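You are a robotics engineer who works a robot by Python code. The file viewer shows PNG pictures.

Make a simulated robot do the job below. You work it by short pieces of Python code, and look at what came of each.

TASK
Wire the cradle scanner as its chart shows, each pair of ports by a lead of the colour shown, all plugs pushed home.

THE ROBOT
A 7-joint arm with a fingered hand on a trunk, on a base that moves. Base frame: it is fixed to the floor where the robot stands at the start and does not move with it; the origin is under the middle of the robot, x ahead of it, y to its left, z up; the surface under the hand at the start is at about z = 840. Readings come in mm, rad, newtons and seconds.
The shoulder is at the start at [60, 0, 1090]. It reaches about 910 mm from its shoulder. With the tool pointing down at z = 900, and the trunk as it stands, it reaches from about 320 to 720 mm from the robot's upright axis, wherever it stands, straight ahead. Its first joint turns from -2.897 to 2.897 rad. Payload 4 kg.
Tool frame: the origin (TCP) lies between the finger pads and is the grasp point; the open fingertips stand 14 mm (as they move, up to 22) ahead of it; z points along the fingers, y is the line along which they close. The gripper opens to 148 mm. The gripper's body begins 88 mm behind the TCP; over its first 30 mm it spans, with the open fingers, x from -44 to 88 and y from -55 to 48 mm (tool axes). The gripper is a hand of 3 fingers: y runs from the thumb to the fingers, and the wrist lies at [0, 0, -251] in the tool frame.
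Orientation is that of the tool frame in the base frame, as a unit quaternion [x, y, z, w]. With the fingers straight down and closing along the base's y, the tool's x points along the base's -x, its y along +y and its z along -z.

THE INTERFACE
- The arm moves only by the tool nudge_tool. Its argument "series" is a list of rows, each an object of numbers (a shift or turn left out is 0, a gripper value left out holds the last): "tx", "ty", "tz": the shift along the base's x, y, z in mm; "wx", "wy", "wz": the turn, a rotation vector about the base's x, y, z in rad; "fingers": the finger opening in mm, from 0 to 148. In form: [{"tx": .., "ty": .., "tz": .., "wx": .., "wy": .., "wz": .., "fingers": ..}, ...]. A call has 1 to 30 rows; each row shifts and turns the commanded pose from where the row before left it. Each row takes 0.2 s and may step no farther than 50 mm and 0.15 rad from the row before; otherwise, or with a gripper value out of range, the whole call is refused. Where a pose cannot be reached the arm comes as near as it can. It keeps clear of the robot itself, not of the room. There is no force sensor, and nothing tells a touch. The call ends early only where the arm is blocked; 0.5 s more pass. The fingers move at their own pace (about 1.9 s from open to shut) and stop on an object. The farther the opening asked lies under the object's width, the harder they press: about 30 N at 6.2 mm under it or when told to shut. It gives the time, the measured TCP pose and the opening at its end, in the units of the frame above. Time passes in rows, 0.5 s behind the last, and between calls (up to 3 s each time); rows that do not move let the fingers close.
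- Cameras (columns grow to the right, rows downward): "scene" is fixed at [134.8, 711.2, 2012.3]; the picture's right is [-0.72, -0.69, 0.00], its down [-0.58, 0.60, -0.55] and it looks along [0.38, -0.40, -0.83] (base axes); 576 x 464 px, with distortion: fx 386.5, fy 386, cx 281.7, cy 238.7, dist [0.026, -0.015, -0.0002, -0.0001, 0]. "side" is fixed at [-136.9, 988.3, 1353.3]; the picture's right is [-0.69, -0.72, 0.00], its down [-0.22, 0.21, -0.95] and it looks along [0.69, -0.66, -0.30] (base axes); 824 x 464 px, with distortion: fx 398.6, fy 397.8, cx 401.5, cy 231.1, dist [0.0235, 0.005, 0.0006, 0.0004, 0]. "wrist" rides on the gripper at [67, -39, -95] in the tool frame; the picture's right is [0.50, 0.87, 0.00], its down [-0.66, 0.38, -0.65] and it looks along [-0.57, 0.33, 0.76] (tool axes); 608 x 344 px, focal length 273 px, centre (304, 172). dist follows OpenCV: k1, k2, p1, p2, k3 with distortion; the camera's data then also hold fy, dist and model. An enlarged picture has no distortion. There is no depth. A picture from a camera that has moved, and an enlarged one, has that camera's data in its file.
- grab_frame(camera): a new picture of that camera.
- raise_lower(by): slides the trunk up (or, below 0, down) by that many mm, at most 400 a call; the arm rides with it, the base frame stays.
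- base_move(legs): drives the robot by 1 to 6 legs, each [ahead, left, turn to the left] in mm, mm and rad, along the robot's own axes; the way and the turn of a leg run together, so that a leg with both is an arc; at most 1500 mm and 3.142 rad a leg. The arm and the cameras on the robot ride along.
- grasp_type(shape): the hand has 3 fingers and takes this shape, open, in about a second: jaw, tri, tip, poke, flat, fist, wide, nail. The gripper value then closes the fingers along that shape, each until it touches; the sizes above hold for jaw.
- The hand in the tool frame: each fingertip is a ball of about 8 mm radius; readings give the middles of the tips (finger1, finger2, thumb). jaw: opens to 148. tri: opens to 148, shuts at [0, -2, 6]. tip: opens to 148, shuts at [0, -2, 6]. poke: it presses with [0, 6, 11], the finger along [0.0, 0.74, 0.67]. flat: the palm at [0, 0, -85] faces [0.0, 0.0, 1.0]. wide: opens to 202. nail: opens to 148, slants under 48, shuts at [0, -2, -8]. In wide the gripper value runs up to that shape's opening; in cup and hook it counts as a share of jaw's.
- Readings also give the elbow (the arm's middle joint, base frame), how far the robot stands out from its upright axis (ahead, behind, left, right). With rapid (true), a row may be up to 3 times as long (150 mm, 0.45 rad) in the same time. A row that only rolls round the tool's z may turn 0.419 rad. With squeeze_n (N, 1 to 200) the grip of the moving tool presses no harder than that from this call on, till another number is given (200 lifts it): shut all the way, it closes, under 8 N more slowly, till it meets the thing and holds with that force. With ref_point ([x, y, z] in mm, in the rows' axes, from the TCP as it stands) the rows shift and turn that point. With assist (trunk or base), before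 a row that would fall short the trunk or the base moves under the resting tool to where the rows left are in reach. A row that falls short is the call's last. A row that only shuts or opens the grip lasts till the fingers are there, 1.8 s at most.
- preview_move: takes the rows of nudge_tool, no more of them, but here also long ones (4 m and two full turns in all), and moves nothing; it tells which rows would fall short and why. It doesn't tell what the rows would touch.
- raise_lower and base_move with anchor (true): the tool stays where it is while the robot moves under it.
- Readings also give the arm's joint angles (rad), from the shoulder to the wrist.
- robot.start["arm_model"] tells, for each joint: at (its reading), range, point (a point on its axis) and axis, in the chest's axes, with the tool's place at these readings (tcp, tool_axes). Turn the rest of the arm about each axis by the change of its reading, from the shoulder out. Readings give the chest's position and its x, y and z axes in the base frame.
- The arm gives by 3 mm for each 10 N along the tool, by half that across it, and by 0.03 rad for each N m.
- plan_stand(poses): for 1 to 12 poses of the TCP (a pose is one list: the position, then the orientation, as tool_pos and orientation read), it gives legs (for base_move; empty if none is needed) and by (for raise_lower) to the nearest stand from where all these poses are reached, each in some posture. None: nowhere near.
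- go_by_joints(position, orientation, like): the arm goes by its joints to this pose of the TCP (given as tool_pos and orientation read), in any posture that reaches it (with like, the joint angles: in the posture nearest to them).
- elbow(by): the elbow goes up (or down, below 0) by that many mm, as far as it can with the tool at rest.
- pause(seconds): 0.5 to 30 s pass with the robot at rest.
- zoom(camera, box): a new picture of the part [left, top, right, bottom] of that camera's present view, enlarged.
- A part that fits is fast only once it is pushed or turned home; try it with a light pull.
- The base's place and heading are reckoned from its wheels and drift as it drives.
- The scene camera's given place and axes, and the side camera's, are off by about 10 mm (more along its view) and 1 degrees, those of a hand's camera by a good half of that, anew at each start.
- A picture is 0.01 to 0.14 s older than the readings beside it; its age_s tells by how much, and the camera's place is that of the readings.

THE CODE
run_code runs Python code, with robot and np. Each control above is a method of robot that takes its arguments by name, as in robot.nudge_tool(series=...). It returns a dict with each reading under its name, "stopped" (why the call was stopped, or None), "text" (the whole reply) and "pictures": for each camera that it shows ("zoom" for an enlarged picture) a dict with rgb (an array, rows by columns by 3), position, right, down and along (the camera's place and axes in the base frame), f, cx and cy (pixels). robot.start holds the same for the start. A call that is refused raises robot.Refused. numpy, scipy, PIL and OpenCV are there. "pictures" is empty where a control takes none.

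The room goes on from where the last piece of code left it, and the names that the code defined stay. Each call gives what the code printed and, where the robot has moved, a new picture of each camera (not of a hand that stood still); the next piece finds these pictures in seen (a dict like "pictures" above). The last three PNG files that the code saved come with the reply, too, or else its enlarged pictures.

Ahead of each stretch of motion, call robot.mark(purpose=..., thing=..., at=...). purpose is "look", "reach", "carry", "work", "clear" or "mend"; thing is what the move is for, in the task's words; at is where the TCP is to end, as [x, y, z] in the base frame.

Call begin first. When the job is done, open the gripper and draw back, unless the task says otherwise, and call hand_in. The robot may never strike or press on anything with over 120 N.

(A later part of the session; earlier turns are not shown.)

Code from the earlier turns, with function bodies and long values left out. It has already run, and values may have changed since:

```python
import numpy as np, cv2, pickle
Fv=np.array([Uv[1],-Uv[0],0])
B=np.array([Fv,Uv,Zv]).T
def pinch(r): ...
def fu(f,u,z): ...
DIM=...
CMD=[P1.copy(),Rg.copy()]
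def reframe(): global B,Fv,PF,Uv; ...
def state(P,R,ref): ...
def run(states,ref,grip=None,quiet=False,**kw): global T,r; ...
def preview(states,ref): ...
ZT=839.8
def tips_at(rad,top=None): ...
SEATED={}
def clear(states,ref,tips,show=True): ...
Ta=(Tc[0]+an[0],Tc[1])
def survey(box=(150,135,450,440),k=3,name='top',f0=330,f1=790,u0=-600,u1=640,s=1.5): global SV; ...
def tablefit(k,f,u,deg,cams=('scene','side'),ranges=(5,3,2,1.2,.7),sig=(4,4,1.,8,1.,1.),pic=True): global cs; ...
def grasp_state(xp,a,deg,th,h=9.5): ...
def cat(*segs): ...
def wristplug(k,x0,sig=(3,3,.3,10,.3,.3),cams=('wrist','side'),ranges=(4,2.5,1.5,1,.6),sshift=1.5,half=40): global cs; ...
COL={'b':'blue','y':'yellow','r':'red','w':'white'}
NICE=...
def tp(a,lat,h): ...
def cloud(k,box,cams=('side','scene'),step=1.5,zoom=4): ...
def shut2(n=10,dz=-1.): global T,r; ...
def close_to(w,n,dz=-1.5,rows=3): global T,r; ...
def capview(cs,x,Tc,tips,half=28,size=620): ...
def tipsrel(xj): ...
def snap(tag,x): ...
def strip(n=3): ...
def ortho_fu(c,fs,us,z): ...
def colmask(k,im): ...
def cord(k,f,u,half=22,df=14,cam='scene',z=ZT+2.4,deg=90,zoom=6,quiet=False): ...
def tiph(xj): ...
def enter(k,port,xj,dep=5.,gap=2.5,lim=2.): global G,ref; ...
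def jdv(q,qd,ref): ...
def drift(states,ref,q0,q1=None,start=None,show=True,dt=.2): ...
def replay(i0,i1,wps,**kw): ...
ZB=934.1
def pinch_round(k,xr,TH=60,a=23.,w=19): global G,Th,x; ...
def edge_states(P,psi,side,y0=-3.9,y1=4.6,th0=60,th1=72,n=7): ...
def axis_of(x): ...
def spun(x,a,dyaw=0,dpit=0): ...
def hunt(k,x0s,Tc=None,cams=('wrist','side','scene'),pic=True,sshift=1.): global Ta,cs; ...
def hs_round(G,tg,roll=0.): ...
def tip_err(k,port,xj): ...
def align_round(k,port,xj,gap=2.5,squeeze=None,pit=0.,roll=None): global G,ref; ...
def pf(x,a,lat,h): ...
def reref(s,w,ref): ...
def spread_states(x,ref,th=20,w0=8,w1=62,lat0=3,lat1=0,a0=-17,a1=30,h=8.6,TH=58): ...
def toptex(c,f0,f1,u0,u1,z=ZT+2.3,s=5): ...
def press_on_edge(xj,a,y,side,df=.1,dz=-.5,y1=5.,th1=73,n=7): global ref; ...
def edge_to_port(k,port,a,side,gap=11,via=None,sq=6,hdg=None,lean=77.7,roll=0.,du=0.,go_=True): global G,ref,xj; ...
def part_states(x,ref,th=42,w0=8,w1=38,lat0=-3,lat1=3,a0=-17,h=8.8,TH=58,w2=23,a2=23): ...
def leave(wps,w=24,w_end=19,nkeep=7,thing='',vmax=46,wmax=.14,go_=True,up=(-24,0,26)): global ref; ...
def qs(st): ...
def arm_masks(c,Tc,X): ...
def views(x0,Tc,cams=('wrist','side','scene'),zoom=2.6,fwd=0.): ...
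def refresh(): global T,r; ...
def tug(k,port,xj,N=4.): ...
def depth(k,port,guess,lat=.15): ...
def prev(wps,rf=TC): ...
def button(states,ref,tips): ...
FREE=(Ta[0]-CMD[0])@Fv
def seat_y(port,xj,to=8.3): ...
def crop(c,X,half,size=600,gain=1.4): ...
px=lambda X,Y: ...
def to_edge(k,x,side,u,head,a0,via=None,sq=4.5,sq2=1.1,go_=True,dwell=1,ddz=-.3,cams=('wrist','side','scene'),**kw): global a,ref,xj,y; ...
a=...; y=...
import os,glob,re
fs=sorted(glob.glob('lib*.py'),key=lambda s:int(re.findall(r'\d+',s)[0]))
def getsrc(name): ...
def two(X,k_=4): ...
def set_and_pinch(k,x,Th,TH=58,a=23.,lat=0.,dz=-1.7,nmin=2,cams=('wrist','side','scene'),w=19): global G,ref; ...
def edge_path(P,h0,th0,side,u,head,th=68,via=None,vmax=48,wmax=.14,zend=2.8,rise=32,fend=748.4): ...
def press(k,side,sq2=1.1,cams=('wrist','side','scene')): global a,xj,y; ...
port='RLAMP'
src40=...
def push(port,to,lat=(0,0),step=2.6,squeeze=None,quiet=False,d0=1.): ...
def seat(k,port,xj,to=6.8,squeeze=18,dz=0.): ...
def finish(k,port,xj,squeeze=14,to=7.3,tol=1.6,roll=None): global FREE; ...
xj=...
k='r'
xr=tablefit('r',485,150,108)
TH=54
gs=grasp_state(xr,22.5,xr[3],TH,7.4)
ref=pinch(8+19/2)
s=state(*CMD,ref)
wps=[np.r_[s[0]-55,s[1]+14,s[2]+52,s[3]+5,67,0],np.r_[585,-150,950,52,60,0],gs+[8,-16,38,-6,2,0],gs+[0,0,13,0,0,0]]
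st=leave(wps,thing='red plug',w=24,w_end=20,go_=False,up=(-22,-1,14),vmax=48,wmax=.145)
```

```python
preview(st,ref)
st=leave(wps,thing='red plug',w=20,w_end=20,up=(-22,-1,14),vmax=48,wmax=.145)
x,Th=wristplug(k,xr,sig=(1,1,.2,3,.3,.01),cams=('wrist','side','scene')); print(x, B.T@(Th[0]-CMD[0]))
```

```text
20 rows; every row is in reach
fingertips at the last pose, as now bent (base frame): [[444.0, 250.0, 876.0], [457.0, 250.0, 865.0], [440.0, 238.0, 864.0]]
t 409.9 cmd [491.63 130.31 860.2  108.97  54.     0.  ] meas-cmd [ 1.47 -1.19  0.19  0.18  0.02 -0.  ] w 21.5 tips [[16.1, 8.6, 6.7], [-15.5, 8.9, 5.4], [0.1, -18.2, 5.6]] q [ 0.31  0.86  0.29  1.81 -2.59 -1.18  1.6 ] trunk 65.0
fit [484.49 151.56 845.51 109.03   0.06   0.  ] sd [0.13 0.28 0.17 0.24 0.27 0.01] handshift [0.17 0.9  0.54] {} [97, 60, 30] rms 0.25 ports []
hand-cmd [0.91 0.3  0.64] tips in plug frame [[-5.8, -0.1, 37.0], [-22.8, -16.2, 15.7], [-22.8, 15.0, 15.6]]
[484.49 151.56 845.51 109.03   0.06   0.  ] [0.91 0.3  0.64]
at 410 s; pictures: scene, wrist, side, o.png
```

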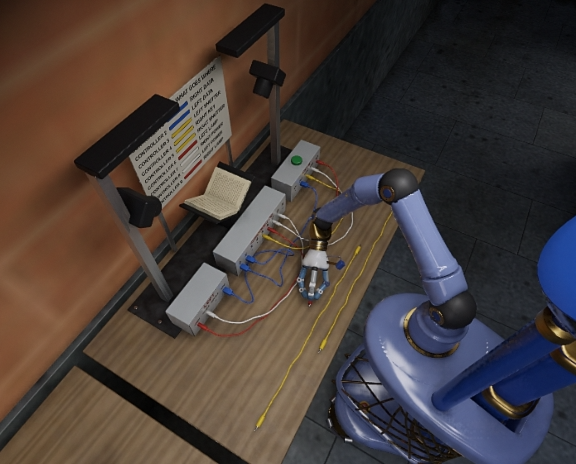

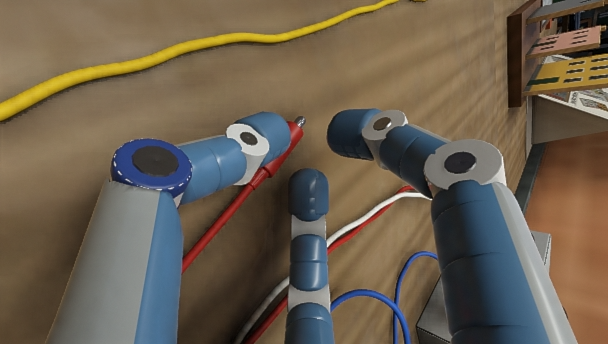

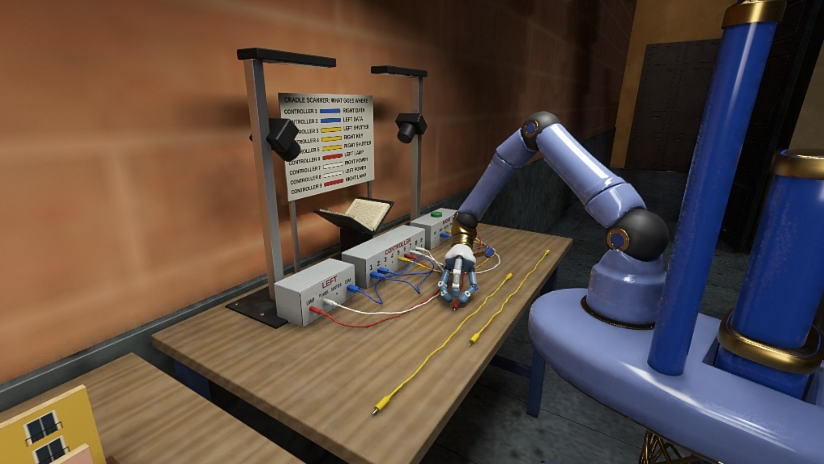

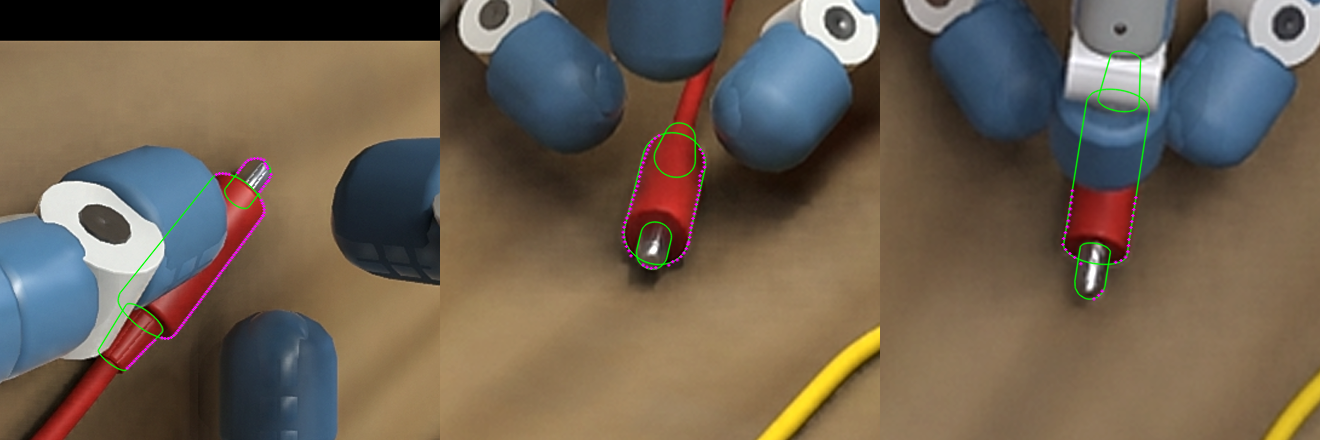

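```python
x=set_and_pinch(k,x,Th,TH=54,a=23,dz=-2,nmin=3,w=20); print(x)
st=to_edge(k,x,1,-75,56,21,go_=False,th=68,rise=36)
print(np.array(st)); qs(st); clear(st[2:],ref,tips_at(10)); button(st,ref,tips_at(10))
```

```text
t 411.5 cmd [491.27 129.58 844.69 109.03  54.     0.  ] meas-cmd [ 2.51 -1.95  1.81 -0.08 -0.01  0.1 ] w 16.3 tips [[9.3, 4.9, 3.8], [-11.3, 7.8, 4.9], [-0.4, -13.8, 4.0]] q [ 0.3   0.9   0.28  1.8  -2.59 -1.16  1.58] trunk 65.0
fit [484.91 151.7  845.31 110.04   0.01  -0.  ] sd [0.16 0.35 0.3  0.57 0.77 0.01] handshift [0.18 0.02 0.83] {} [87, 34, 31] rms 0.26 ports []
change [ 0.43  0.14 -0.29  1.    0.01 -0.  ] tips in plug frame [[-14.8, 0.8, 18.0], [-23.8, -11.8, 4.1], [-24.9, 12.4, 3.5]]
[484.91 151.7  845.31 110.04   0.01  -0.  ]
[[491.68 128.37 844.33 109.03  54.     0.  ]
 [497.31 123.91 853.52 107.42  55.22   0.  ]
 [513.31 111.24 872.85 103.3   57.86   0.  ]
 [542.28  88.29 892.98  96.72  60.53  -0.29]
 [573.76  63.35 908.4   90.45  62.55  -1.31]
 [606.01  37.8  921.58  84.32  64.26  -2.71]
 [638.78  11.84 933.03  78.19  65.74  -4.39]
 [672.03 -14.5  942.67  71.95  66.98  -6.36]
 [705.8  -41.25 949.5   65.41  67.86  -8.73]
 [731.39 -61.53 949.49  59.94  68.   -11.25]
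 [744.41 -71.84 944.89  56.96  68.   -13.27]
 [748.4  -75.   942.7   56.    68.   -14.  ]]
[[109.03  54.     0.31   0.9    0.28   1.81  -2.59  -1.15   1.57   0.  ]
 [107.42  55.22   0.32   0.9    0.28   1.8   -2.58  -1.18   1.58   0.  ]
 [103.3   57.86   0.37   0.89   0.28   1.75  -2.54  -1.24   1.61   0.  ]
 [ 96.72  60.53   0.42   0.9    0.28   1.68  -2.47  -1.3    1.66   0.  ]
 [ 90.45  62.55   0.46   0.92   0.28   1.6   -2.41  -1.34   1.7    0.  ]
 [ 84.32  64.26   0.49   0.95   0.29   1.51  -2.35  -1.35   1.74   0.  ]
 [ 78.19  65.74   0.52   0.98   0.29   1.42  -2.29  -1.35   1.77   0.  ]
 [ 71.95  66.98   0.54   1.01   0.3    1.34  -2.23  -1.33   1.8    0.  ]
 [ 65.41  67.86   0.55   1.04   0.3    1.26  -2.17  -1.28   1.82   0.  ]
 [ 59.94  68.     0.55   1.06   0.31   1.22  -2.11  -1.21   1.81   0.  ]
 [ 56.96  68.     0.56   1.07   0.32   1.22  -2.08  -1.15   1.78   0.  ]
 [ 56.    68.     0.56   1.08   0.32   1.22  -2.07  -1.13   1.77   0.  ]]
 [ 56.    68.     0.56   1.08   0.32   1.22  -2.07  -1.13   1.77   0.  ]]
clearance {'box1': (4.6, 'tip2', 9)}
button (99,)
at 412 s; pictures: scene, wrist, side, o.png
```

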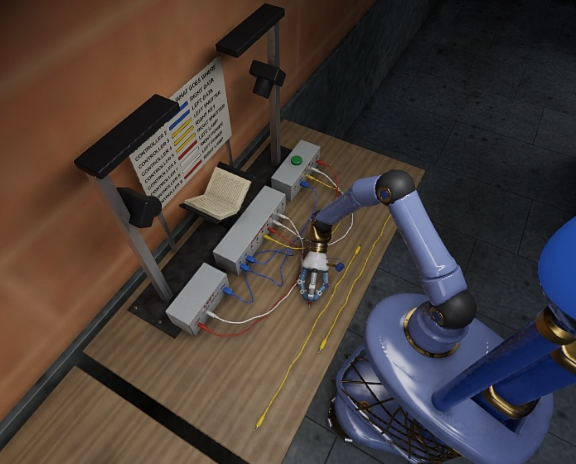

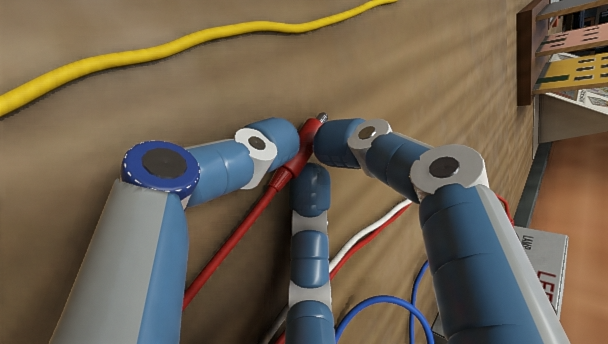

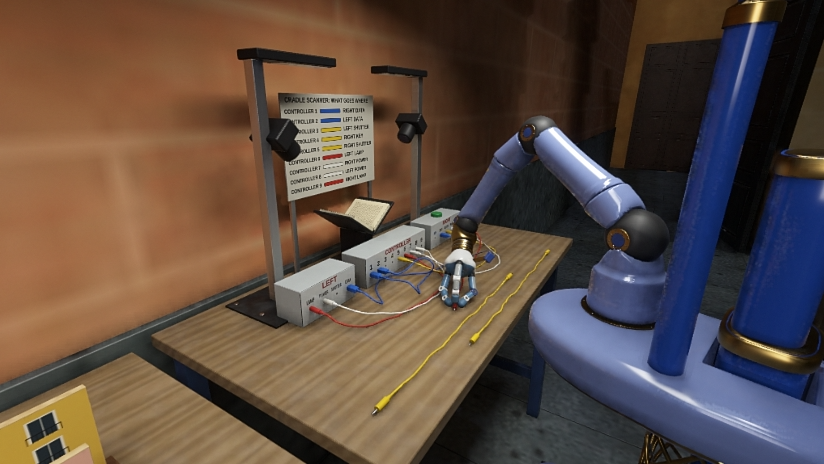

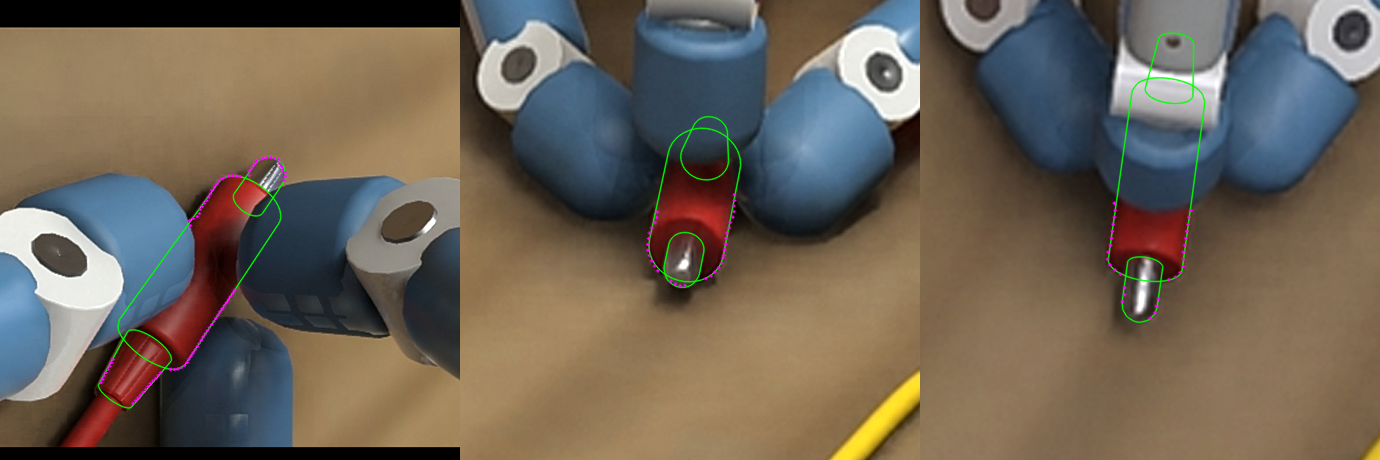

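```python
ok=to_edge(k,x,1,-65,56,24,th=68,rise=36); print(ok,xj,a,y)
```

```text
t 414.4 cmd [748.4 -65.  942.7  56.   68.  -14. ] meas-cmd [ 2.74 -1.56  1.29 -0.16  0.08  0.  ] w 11.8 tips [[8.0, 4.1, 3.0], [-10.5, 8.1, 5.9], [0.3, -13.6, 4.9]] q [ 0.55  1.07  0.32  1.24 -2.06 -1.12  1.76] trunk 65.0
fit [763.31 -42.69 949.89  63.25  15.81  -0.  ] sd [0.29 0.35 0.27 1.47 1.15 0.01] handshift [-0.53  0.45  0.7 ] {} [64, 28, 31] rms 0.21 ports []
tips in plug frame [[-17.0, 5.8, 17.0], [-24.2, -9.5, 8.0], [-24.6, 13.8, 1.0]] a 24.4 y -4.9 hand-cmd [ 1.38 -0.65  1.6 ]
P [752.73 -63.69 943.24]
Pt [748.78 -63.69 939.4 ] raw end [747.64 -65.31 932.69  56.    73.   -30.  ]
t 416.2 cmd [747.64 -63.51 933.8   56.    73.   -30.  ] meas-cmd [ 0.42 -1.49  0.52 -0.08 -0.06  0.03] w 12.7 tips [[11.2, 6.0, 4.7], [-11.5, 8.3, 5.8], [0.3, -13.6, 4.9]] q [ 0.64  1.13  0.43  1.31 -1.99 -1.07  1.35] trunk 65.0
fit [763.01 -41.71 940.52  55.11   0.64   0.  ] sd [0.3  0.39 0.21 1.08 0.48 0.01] handshift [ 0.35 -0.59  0.01] {} [61, 45, 26] rms 0.24 ports []
tips in plug frame [[-22.3, 8.4, 9.8], [-26.5, -12.2, 0.9], [-28.0, 9.1, -11.9]] a 27.2 y 5.5 hand-cmd [ 0.65 -1.62  0.37]
True [763.01 -41.71 940.52  55.11   0.64   0.  ] 27.2295791364238 5.5214899582335
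at 416 s; pictures: scene, wrist, side, o1.png, o.png
```

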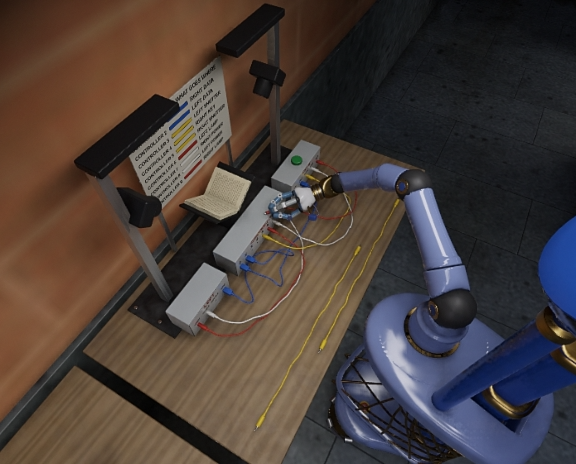

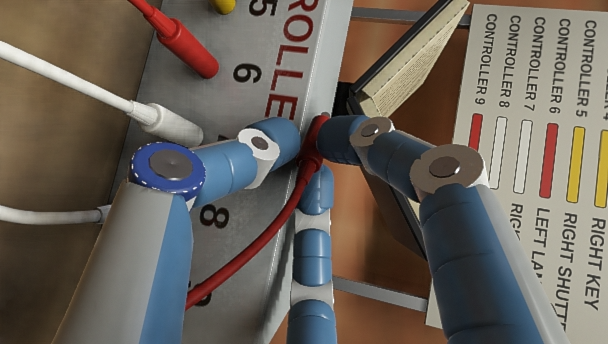

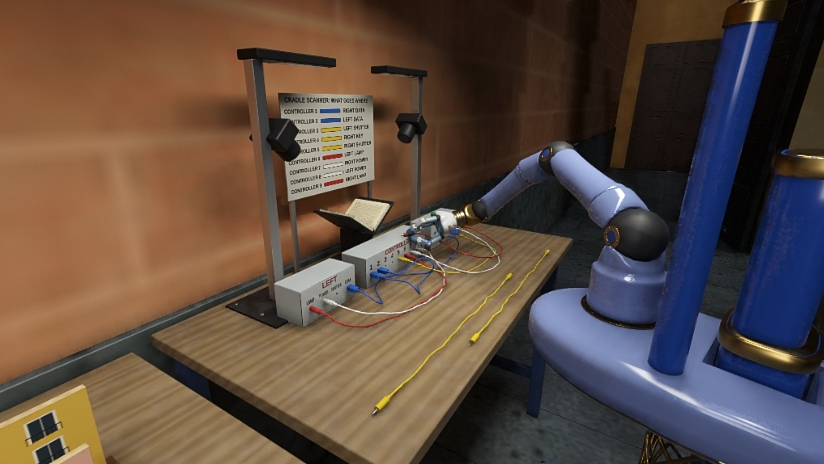

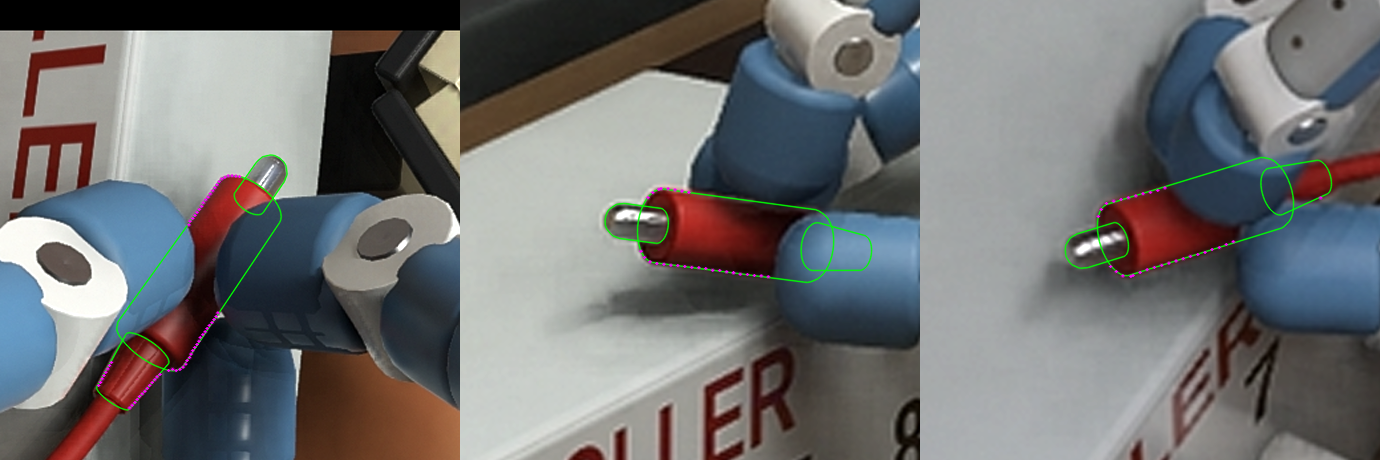

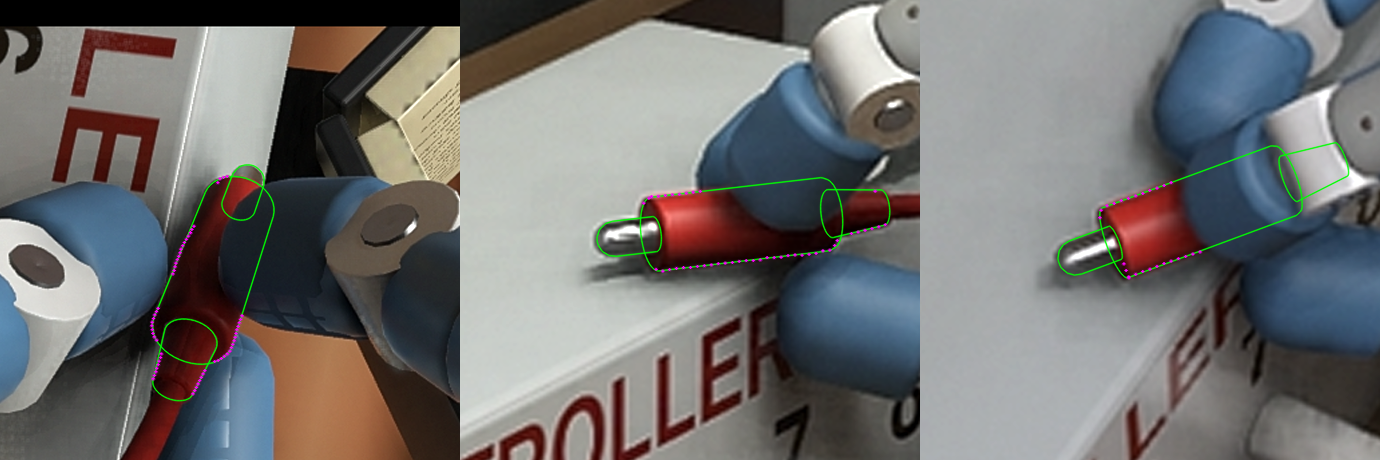

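```python
port='C9'
via=[np.r_[708,-98,ZB+15,36,77,-5],np.r_[695,-128,ZB-16,9,76,0]]
st=edge_to_port('r',port,26.5,1,hdg=0,sq=6,lean=76,via=via,go_=False)
print(np.array(st)); qs(st); clear(st[6:],ref,tips_at(9.5)); button(st,ref,tips_at(10))
```

```text
[[ 746.09  -60.12  939.4    56.     73.    -30.  ]
 [ 745.79  -60.12  939.49   56.     73.    -30.  ]
 [ 745.29  -60.12  941.53   56.     74.    -30.  ]
 [ 745.01  -60.18  942.98   56.     74.54  -28.27]
 [ 743.45  -60.86  946.49   56.     75.85  -24.08]
 [ 738.85  -63.26  949.53   55.99   77.    -17.75]
 [ 729.87  -71.37  949.48   52.3    77.    -12.66]
 [ 720.87  -81.11  949.39   46.78   77.     -9.31]
 [ 712.95  -90.74  949.25   40.88   77.     -6.7 ]
 [ 707.05  -99.7   948.95   34.76   76.99   -4.63]
 [ 702.71 -107.79  945.77   28.54   76.81   -2.94]
 [ 699.07 -115.25  939.54   22.26   76.5    -1.55]
 [ 696.33 -121.99  930.74   15.89   76.18   -0.5 ]
 [ 695.01 -127.66  919.07    9.46   76.     -0.  ]
 [ 697.35 -131.34  900.85    4.08   76.      0.  ]
 [ 700.81 -133.01  884.57    0.97   76.      0.  ]
 [ 702.07 -133.41  879.08   -0.     76.      0.  ]]
[[56.   73.    0.64  1.13  0.43  1.32 -1.99 -1.07  1.34  0.  ]
 [56.   74.    0.64  1.13  0.43  1.31 -1.99 -1.08  1.34  0.  ]
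 [56.   75.85  0.63  1.15  0.42  1.26 -2.01 -1.15  1.48  0.  ]
 [52.3  77.    0.66  1.12  0.39  1.31 -1.99 -1.17  1.65  0.  ]
 [40.88 77.    0.75  1.03  0.42  1.54 -1.83 -1.03  1.6   0.  ]
 [28.54 76.81  0.83  0.97  0.48  1.74 -1.58 -0.88  1.46  0.  ]
 [15.89 76.18  0.88  0.96  0.54  1.9  -1.22 -0.8   1.19  0.  ]
 [ 4.08 76.    0.84  1.01  0.53  1.99 -0.82 -0.86  0.88  0.  ]
 [-0.   76.    0.79  1.07  0.51  1.98 -0.69 -0.92  0.79  0.  ]]
 [-0.   76.    0.79  1.07  0.51  1.98 -0.69 -0.92  0.79  0.  ]]
clearance {'box1': (3.7, 'dist1', 0), 'table': (16.1, 'fing2', 10)}
button (99,)
at 416 s; pictures: none, as the robot has not moved
```

```python
via=[np.r_[706,-98,ZB+17,36,77,-5],np.r_[695,-128,ZB-16,9,76,0]]
xj=edge_to_port('r',port,26.5,1,hdg=1,sq=6,lean=77,via=via)
print(xj, tip_err('r',port,xj))
```

```text
t 420.0 cmd [ 702.07 -133.41  879.08    1.     77.      0.  ] meas-cmd [ 1.66 -0.89 -0.51  0.21 -0.01 -0.19] w 11.1 tips [[9.3, 6.4, 4.6], [-9.8, 7.7, 5.6], [0.3, -11.9, 4.9]] q [ 0.78  1.07  0.49  1.96 -0.73 -0.94  0.83] trunk 65.0
fit [ 729.02 -135.54  878.19   -2.28   -0.24   -0.  ] sd [0.27 0.27 0.22 0.57 0.47 0.01] handshift [0.44 0.65 0.35] {} [59, 38, 46] rms 0.26 ports []
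tips in plug frame [[-23.6, 0.6, 11.9], [-25.5, -10.3, -3.7], [-27.7, 11.7, -4.7]] a 26.6 y 4.2 hand-cmd [1.27 0.2  0.1 ]
anchor [ 1.45  0.25 -0.27] sd [0.29 0.13 0.09] corr 0.99 1898
fit [ 729.08 -135.66  878.16   -2.81   -0.52    0.  ] sd [0.28 0.27 0.23 0.65 0.6  0.01] handshift [ 0.11 -0.08  0.35] {} [53, 35, 46] rms 0.28 ports []
front-port [-19.99  -2.25  -0.92] tip-port [-10.5   -2.72  -1.01] hand-cmd [1.56 0.18 0.08]
tips in plug frame [[-23.4, 0.5, 11.8], [-25.1, -10.4, -3.8], [-27.6, 11.5, -4.8]]
[ 729.08 -135.66  878.16   -2.81   -0.52    0.  ] [-10.5   -2.72  -1.01]
at 420 s; pictures: scene, wrist, side, o.png
```

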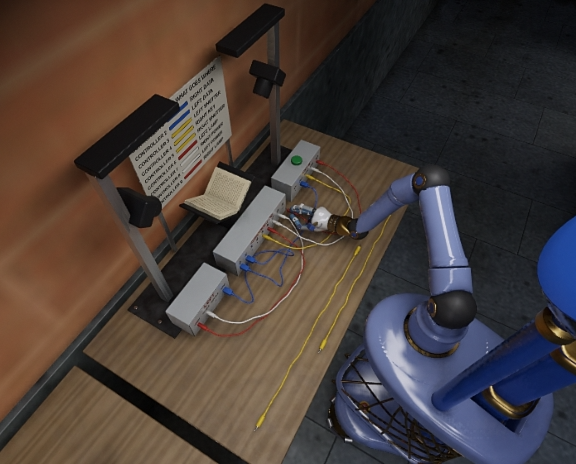

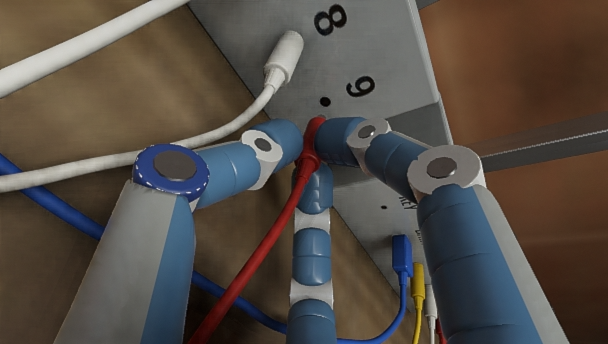

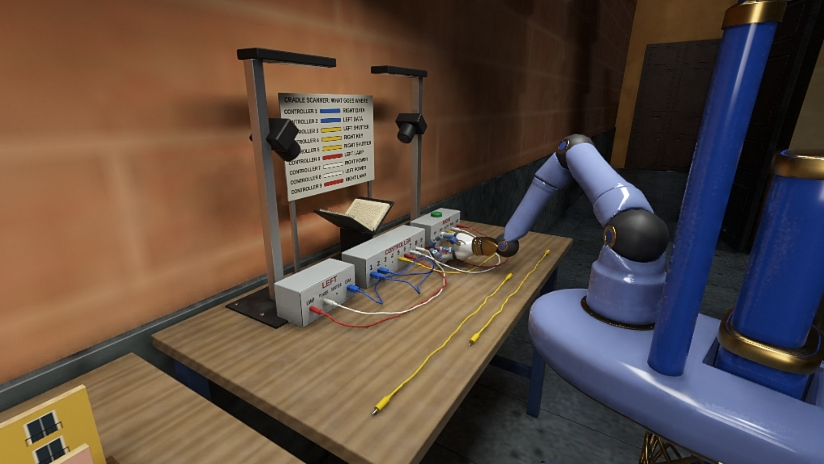

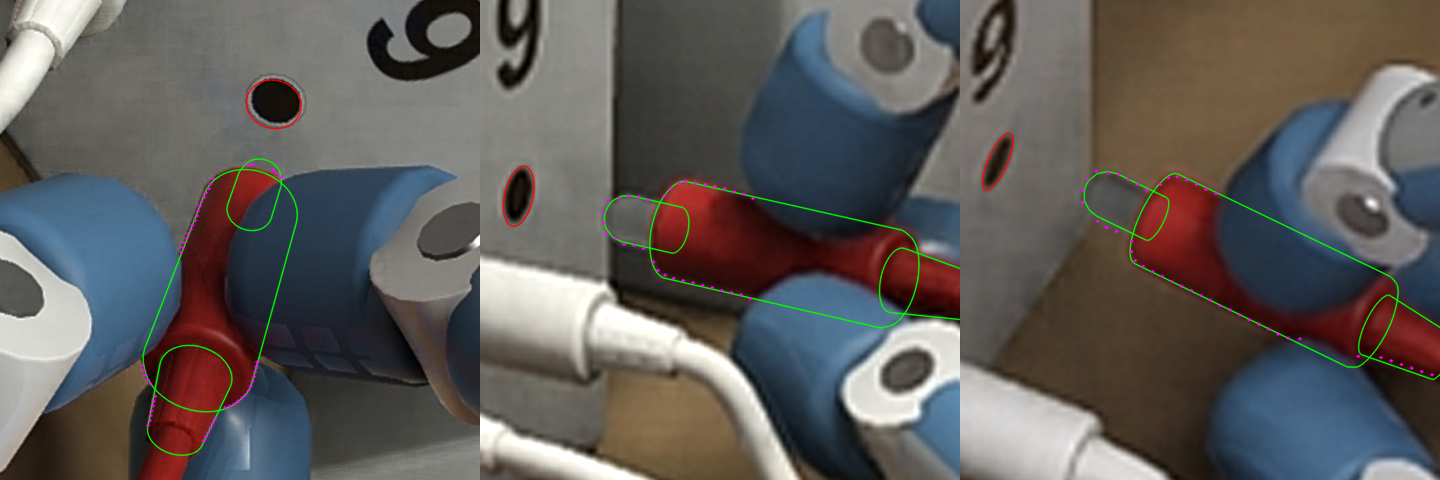

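```python
xj=finish('r',port,xj,squeeze=13); print(xj-np.r_[PF[port],0,0,0])
```

```text
t 420.9 cmd [ 736.57 -133.41  879.08    3.81   77.53    0.  ] meas-cmd [ 2.86 -1.34 -0.16 -0.03 -0.05  0.02] w 11.7 tips [[10.2, 5.1, 5.6], [-9.9, 7.7, 5.0], [-0.4, -11.7, 6.1]] q [ 0.78  1.09  0.49  1.92 -0.82 -0.9   0.88] trunk 65.0
anchor [ 2.37 -0.23 -0.24] sd [0.3  0.13 0.09] corr 0.99 1469
fit [ 736.37 -133.42  877.99    1.22   -2.14   -0.  ] sd [0.26 0.25 0.22 0.46 0.38 0.01] handshift [-0.15 -0.11 -0.06] {} [58, 34, 44] rms 0.28 ports []
front-port [-12.7   -0.01  -1.09] tip-port [-3.21  0.19 -1.45] hand-cmd [ 2.22 -0.33 -0.3 ]
tips in plug frame [[-22.1, 1.9, 11.6], [-25.0, -10.5, -4.1], [-25.2, 11.0, -5.8]]
t 423.0 cmd [ 757.26 -133.54  879.31    3.81   77.53    0.  ] meas-cmd [-3.55 -2.23 -0.32 -0.11 -0.13 -0.08] w 12.5 tips [[8.3, 5.6, 4.0], [-8.2, 7.6, 4.7], [0.0, -10.1, 4.0]] q [ 0.76  1.1   0.5   1.87 -0.81 -0.87  0.9 ] trunk 65.0
anchor [-1.01 -1.01 -0.14] sd [0.49 0.24 0.15] corr 0.99 876
fit [ 749.11 -133.54  879.25    4.29   -0.96    0.  ] sd [0.34 0.13 0.12 0.76 0.7  0.01] handshift [-0.18 -0.08 -0.26] {} [50, 22, 30] rms 0.34 ports []
front-port [ 0.04 -0.13  0.17] tip-port [9.51 0.58 0.01] hand-cmd [-4.74 -1.08 -0.4 ]
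tips in plug frame [[-22.4, 0.9, 11.0], [-24.5, -9.1, -2.1], [-25.4, 10.4, -3.7]]
t 424.1 cmd [ 748.2  -133.54  879.31    3.81   77.53    0.  ] meas-cmd [ 2.86 -0.77  0.9   0.05 -0.08 -0.04] w 11.2 tips [[8.8, 4.7, 4.6], [-10.5, 7.0, 4.6], [-0.8, -11.1, 4.3]] q [ 0.77  1.1   0.5   1.88 -0.81 -0.88  0.89] trunk 65.0
anchor [ 1.02 -0.51 -0.42] sd [0.42 0.19 0.12] corr 0.99 784
fit [ 749.37 -133.49  879.2     1.01   -0.74   -0.  ] sd [0.35 0.12 0.12 0.71 0.78 0.01] handshift [-0.3  -0.13 -0.29] {} [43, 22, 30] rms 0.31 ports []
front-port [ 0.3  -0.08  0.12] tip-port [ 9.79  0.09 -0.  ] hand-cmd [ 3.59 -0.64 -0.71]
tips in plug frame [[-22.8, 1.1, 10.7], [-25.5, -10.7, -4.5], [-26.9, 9.8, -5.1]]
pull N 4.6
[ 0.3  -0.08  0.12  1.01 -0.74 -0.  ]
at 424 s; pictures: scene, wrist, side, o1.png, o2.png, o.png
```

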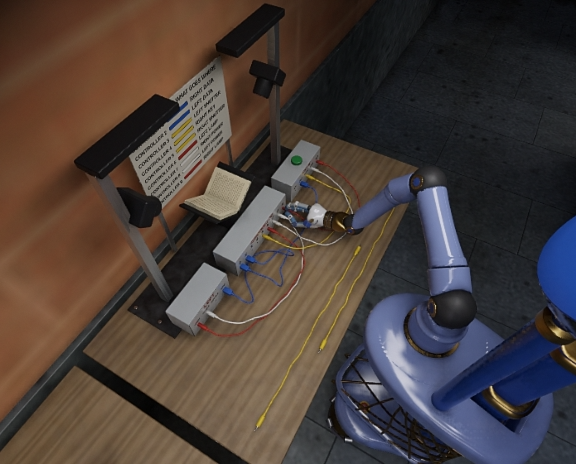

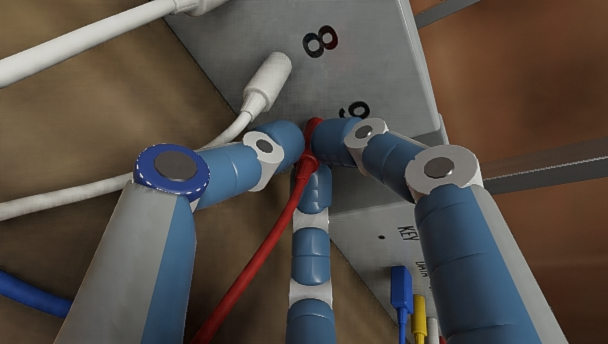

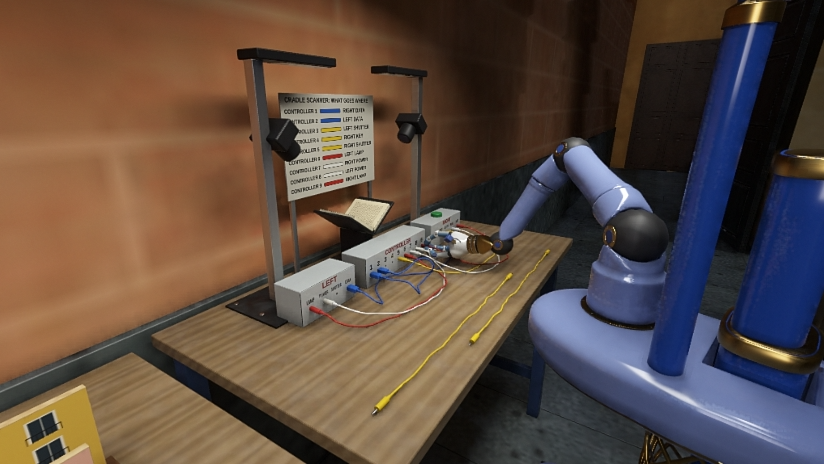

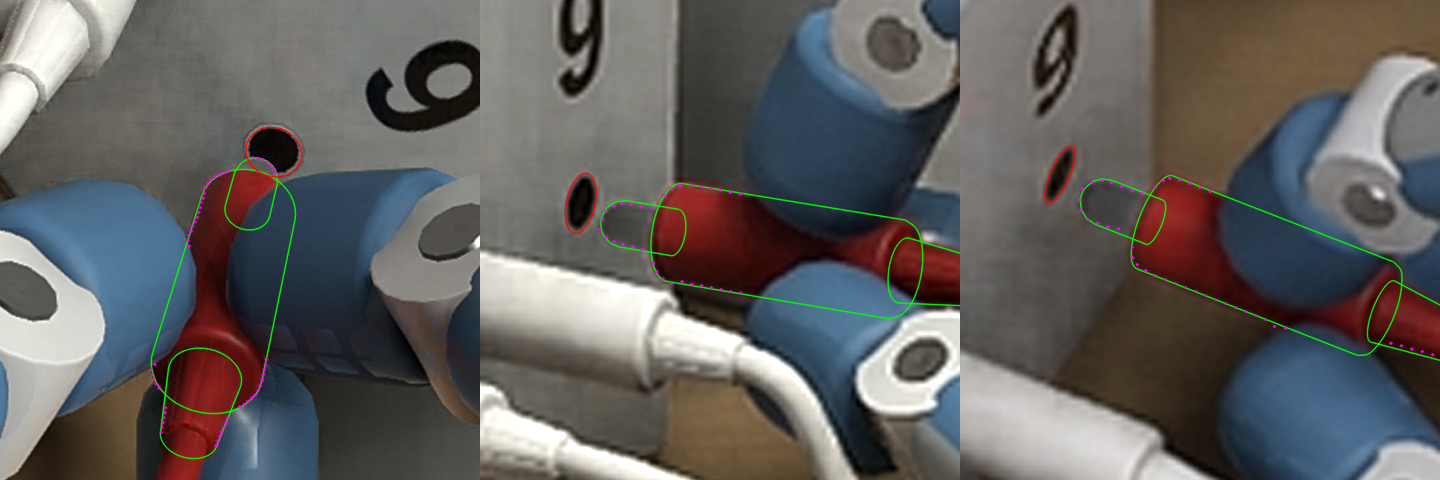

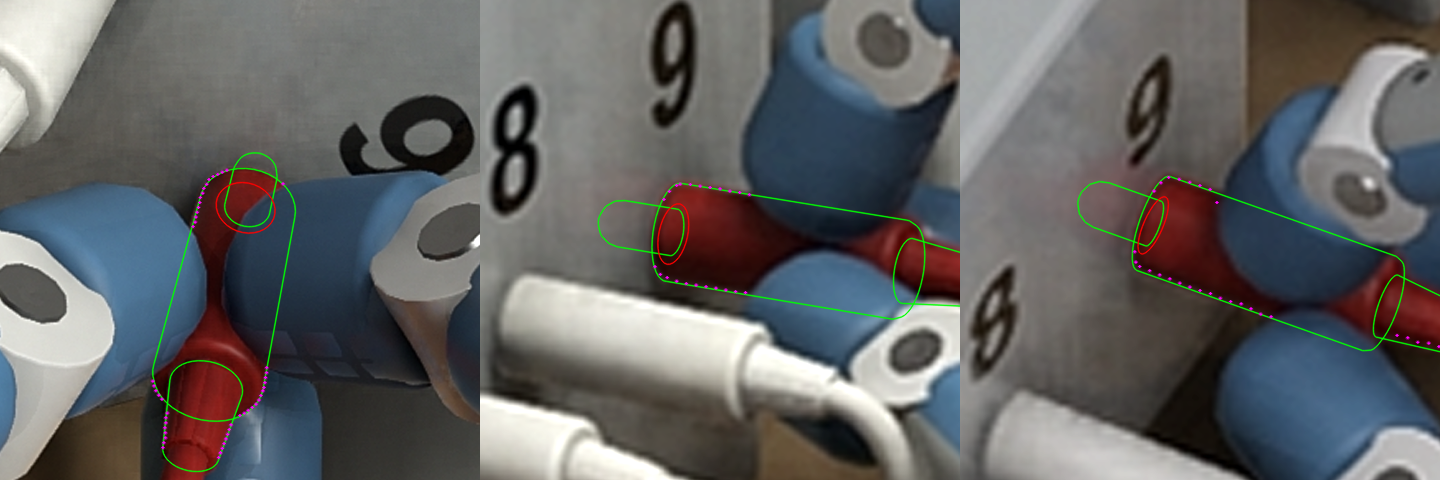

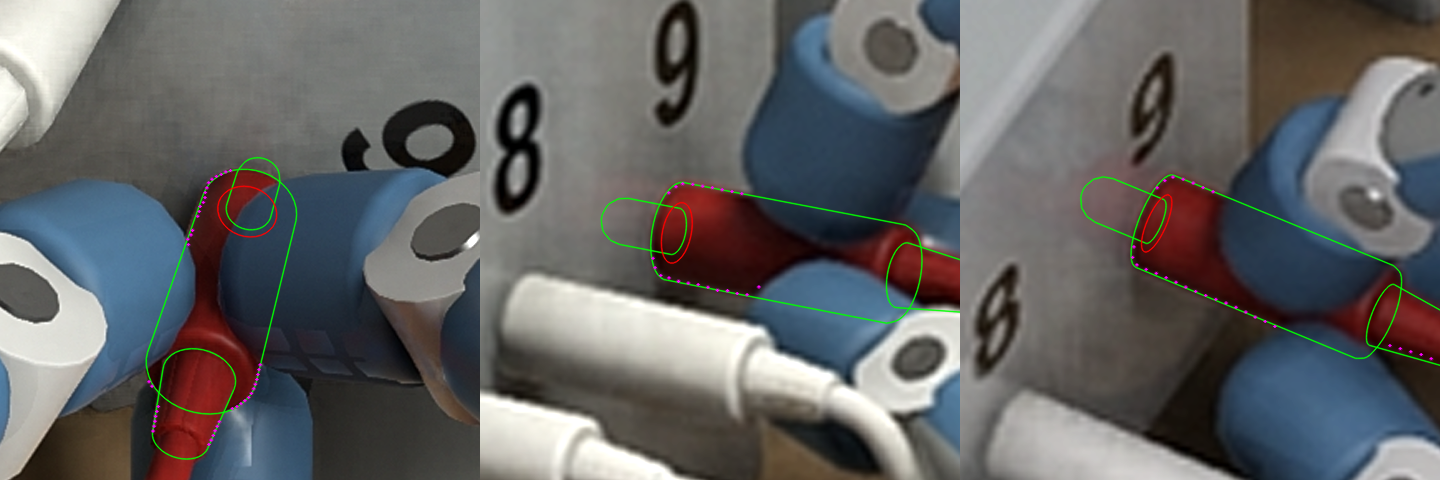

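```python
SEATED['C9']='r'
survey()
c1,c2=two(fu(560,-150,850),3.2)
```

```text
at 424 s; pictures: top.png, a.png, b.png
```

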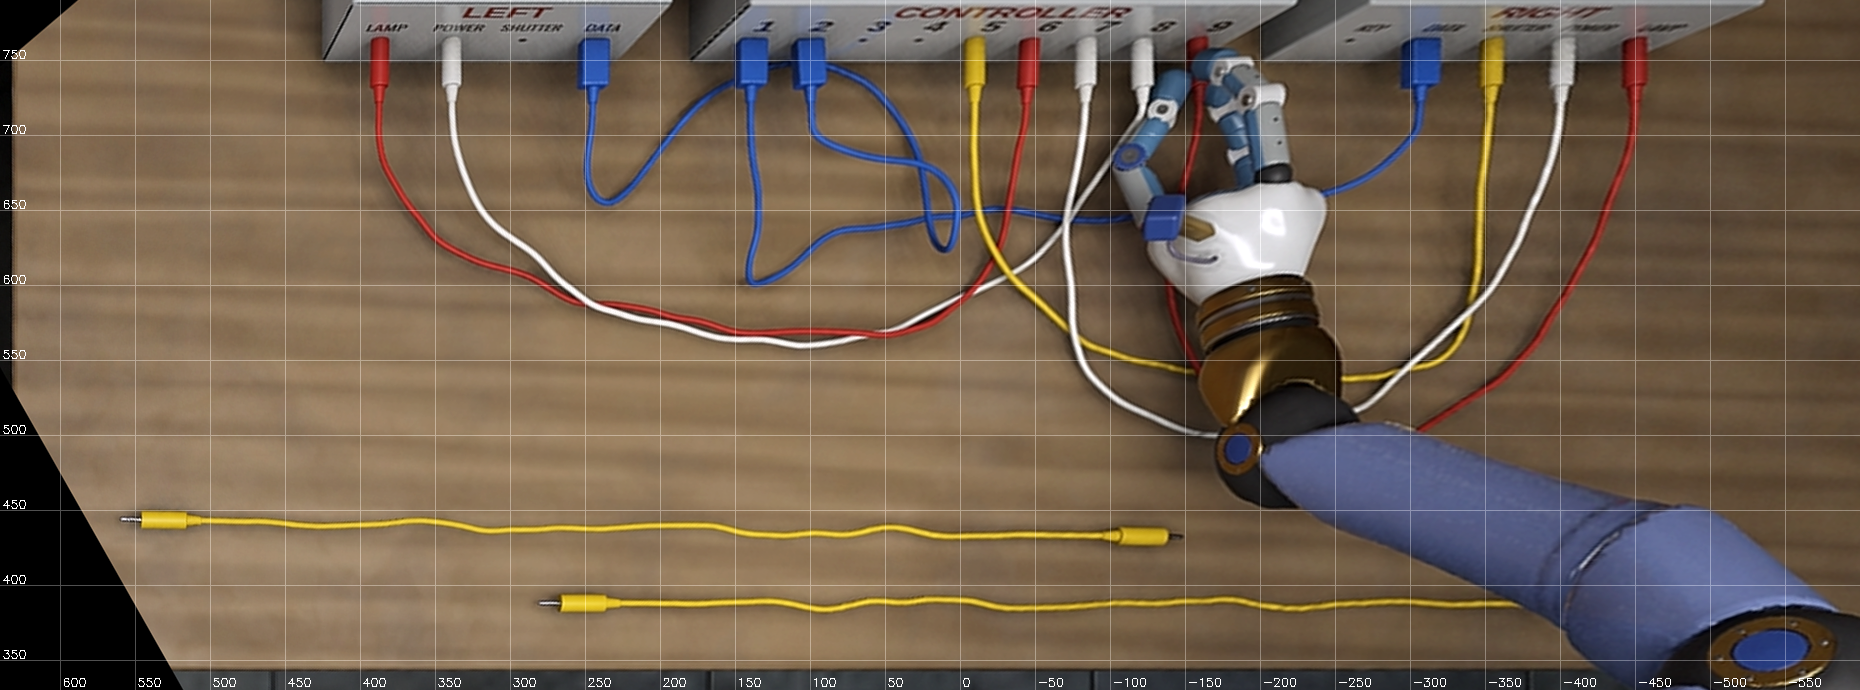

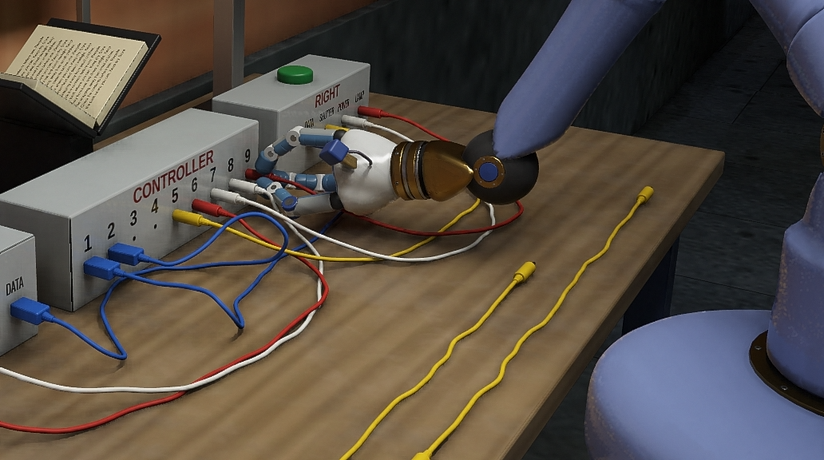

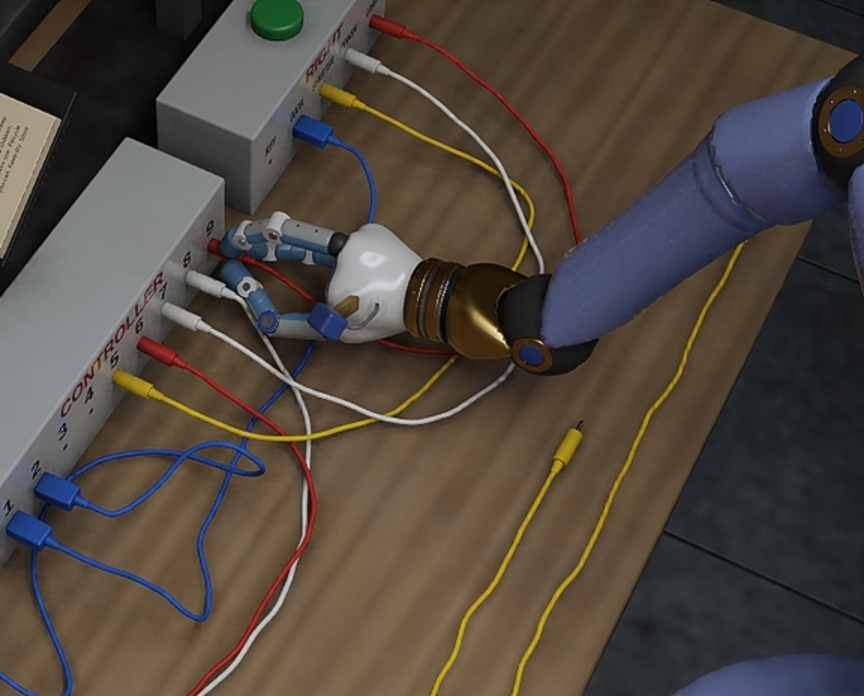

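```python
k='y'; xr=tablefit('y',433,-136,-90); print(DIM['y'],DIM['r']); xr[2]=ZT+5.8; xr[4:]=0; print(xr)
TH=55
gs=grasp_state(xr,22.5,xr[3],TH,7.4); print(gs)
ref=pinch(8+20/2); s=state(*CMD,ref); print(s)
wps=[np.r_[s[0]-52,s[1]-4,s[2]+46,s[3]-5,72,0],np.r_[540,-130,930,-46,62,0],gs+[12,-3,38,8,2,0],gs+[0,0,13,0,0,0]]
st=leave(wps,thing='yellow plug',w=20,w_end=20,go_=False,up=(-22,-2,11),vmax=48,wmax=.145)
print(len(st)); print(np.array(st)); qs(st); clear(st[2:],ref,tips_at(20)); preview(st,ref)
```

```text
fit [ 432.16 -133.73  845.22  -90.86   -0.19    0.02] sd [0.13 0.37 0.26 0.37 0.62 1.  ] handshift [0. 0. 0.] {} [77, 56] rms 0.20 ports []
{'R': 5.8, 'L': 30.0, 'rp': 1.75, 'Lp': 14.0} {'R': 5.8, 'L': 30.0, 'rp': 2.75, 'Lp': 9.5}
[ 432.16 -133.73  845.6   -90.86    0.      0.  ]
[ 432.49 -111.23  847.2   -90.86   55.      0.  ]
[ 720.34 -132.67  872.07    3.81   77.53    0.  ]
18
[[ 720.34 -132.67  872.07    3.81   77.53    0.  ]
 [ 720.34 -132.67  872.07    3.81   77.53    0.  ]
 [ 708.61 -133.8   876.83    3.81   75.8     0.  ]
 [ 686.64 -135.69  897.22    2.77   73.44    0.  ]
 [ 657.57 -136.6   920.27   -3.69   71.11    0.  ]
 [ 632.51 -135.92  924.25  -11.12   69.03    0.  ]
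 [ 611.12 -134.95  926.68  -18.63   67.26    0.  ]
 [ 591.19 -133.79  928.29  -26.18   65.66    0.  ]
 [ 571.83 -132.48  929.33  -33.75   64.18    0.  ]
 [ 552.34 -131.    929.9   -41.35   62.8     0.  ]
 [ 531.88 -129.23  929.56  -48.96   61.53    0.  ]
 [ 510.51 -126.5   925.02  -56.61   60.49    0.  ]
 [ 489.18 -123.06  916.7   -64.27   59.57    0.  ]
 [ 468.82 -119.3   905.46  -71.94   58.65    0.  ]
 [ 450.82 -115.62  891.78  -79.58   57.58    0.  ]
 [ 439.37 -113.06  877.6   -85.89   56.34    0.  ]
 [ 433.92 -111.68  864.95  -89.62   55.36    0.  ]
 [ 432.49 -111.23  860.2   -90.86   55.      0.  ]]
[[  3.81  77.53   0.77   1.1    0.5    1.89  -0.81  -0.89   0.89   0.  ]
 [  3.81  75.8    0.79   1.05   0.5    1.93  -0.81  -0.87   0.9    0.  ]
 [ -3.69  71.11   0.82   0.8    0.51   2.19  -0.57  -0.86   0.84   0.  ]
 [-18.63  67.26   0.73   0.67   0.5    2.4   -0.11  -0.98   0.74   0.  ]
 [-33.75  64.18   0.6    0.59   0.53   2.5    0.35  -1.08   0.7    0.  ]
 [-48.96  61.53   0.49   0.55   0.58   2.53   0.77  -1.16   0.7    0.  ]
 [-64.27  59.57   0.39   0.59   0.62   2.52   1.13  -1.27   0.75   0.  ]
 [-79.58  57.58   0.33   0.69   0.64   2.45   1.39  -1.37   0.85   0.  ]
 [-89.62  55.36   0.31   0.78   0.63   2.37   1.52  -1.39   0.92   0.  ]
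 [-90.86  55.     0.31   0.8    0.63   2.36   1.53  -1.39   0.92   0.  ]]
clearance {'C8': (10.1, 'tip2', 0), 'C9': (7.5, 'tip1', 0), 'table': (11.6, 'tip1', 15)}
18 rows; every row is in reach
fingertips at the last pose, as now bent (base frame): [[452.0, -15.0, 877.0], [438.0, -10.0, 864.0], [458.0, -5.0, 864.0]]
at 424 s; pictures: scene, wrist, side, o.png
```

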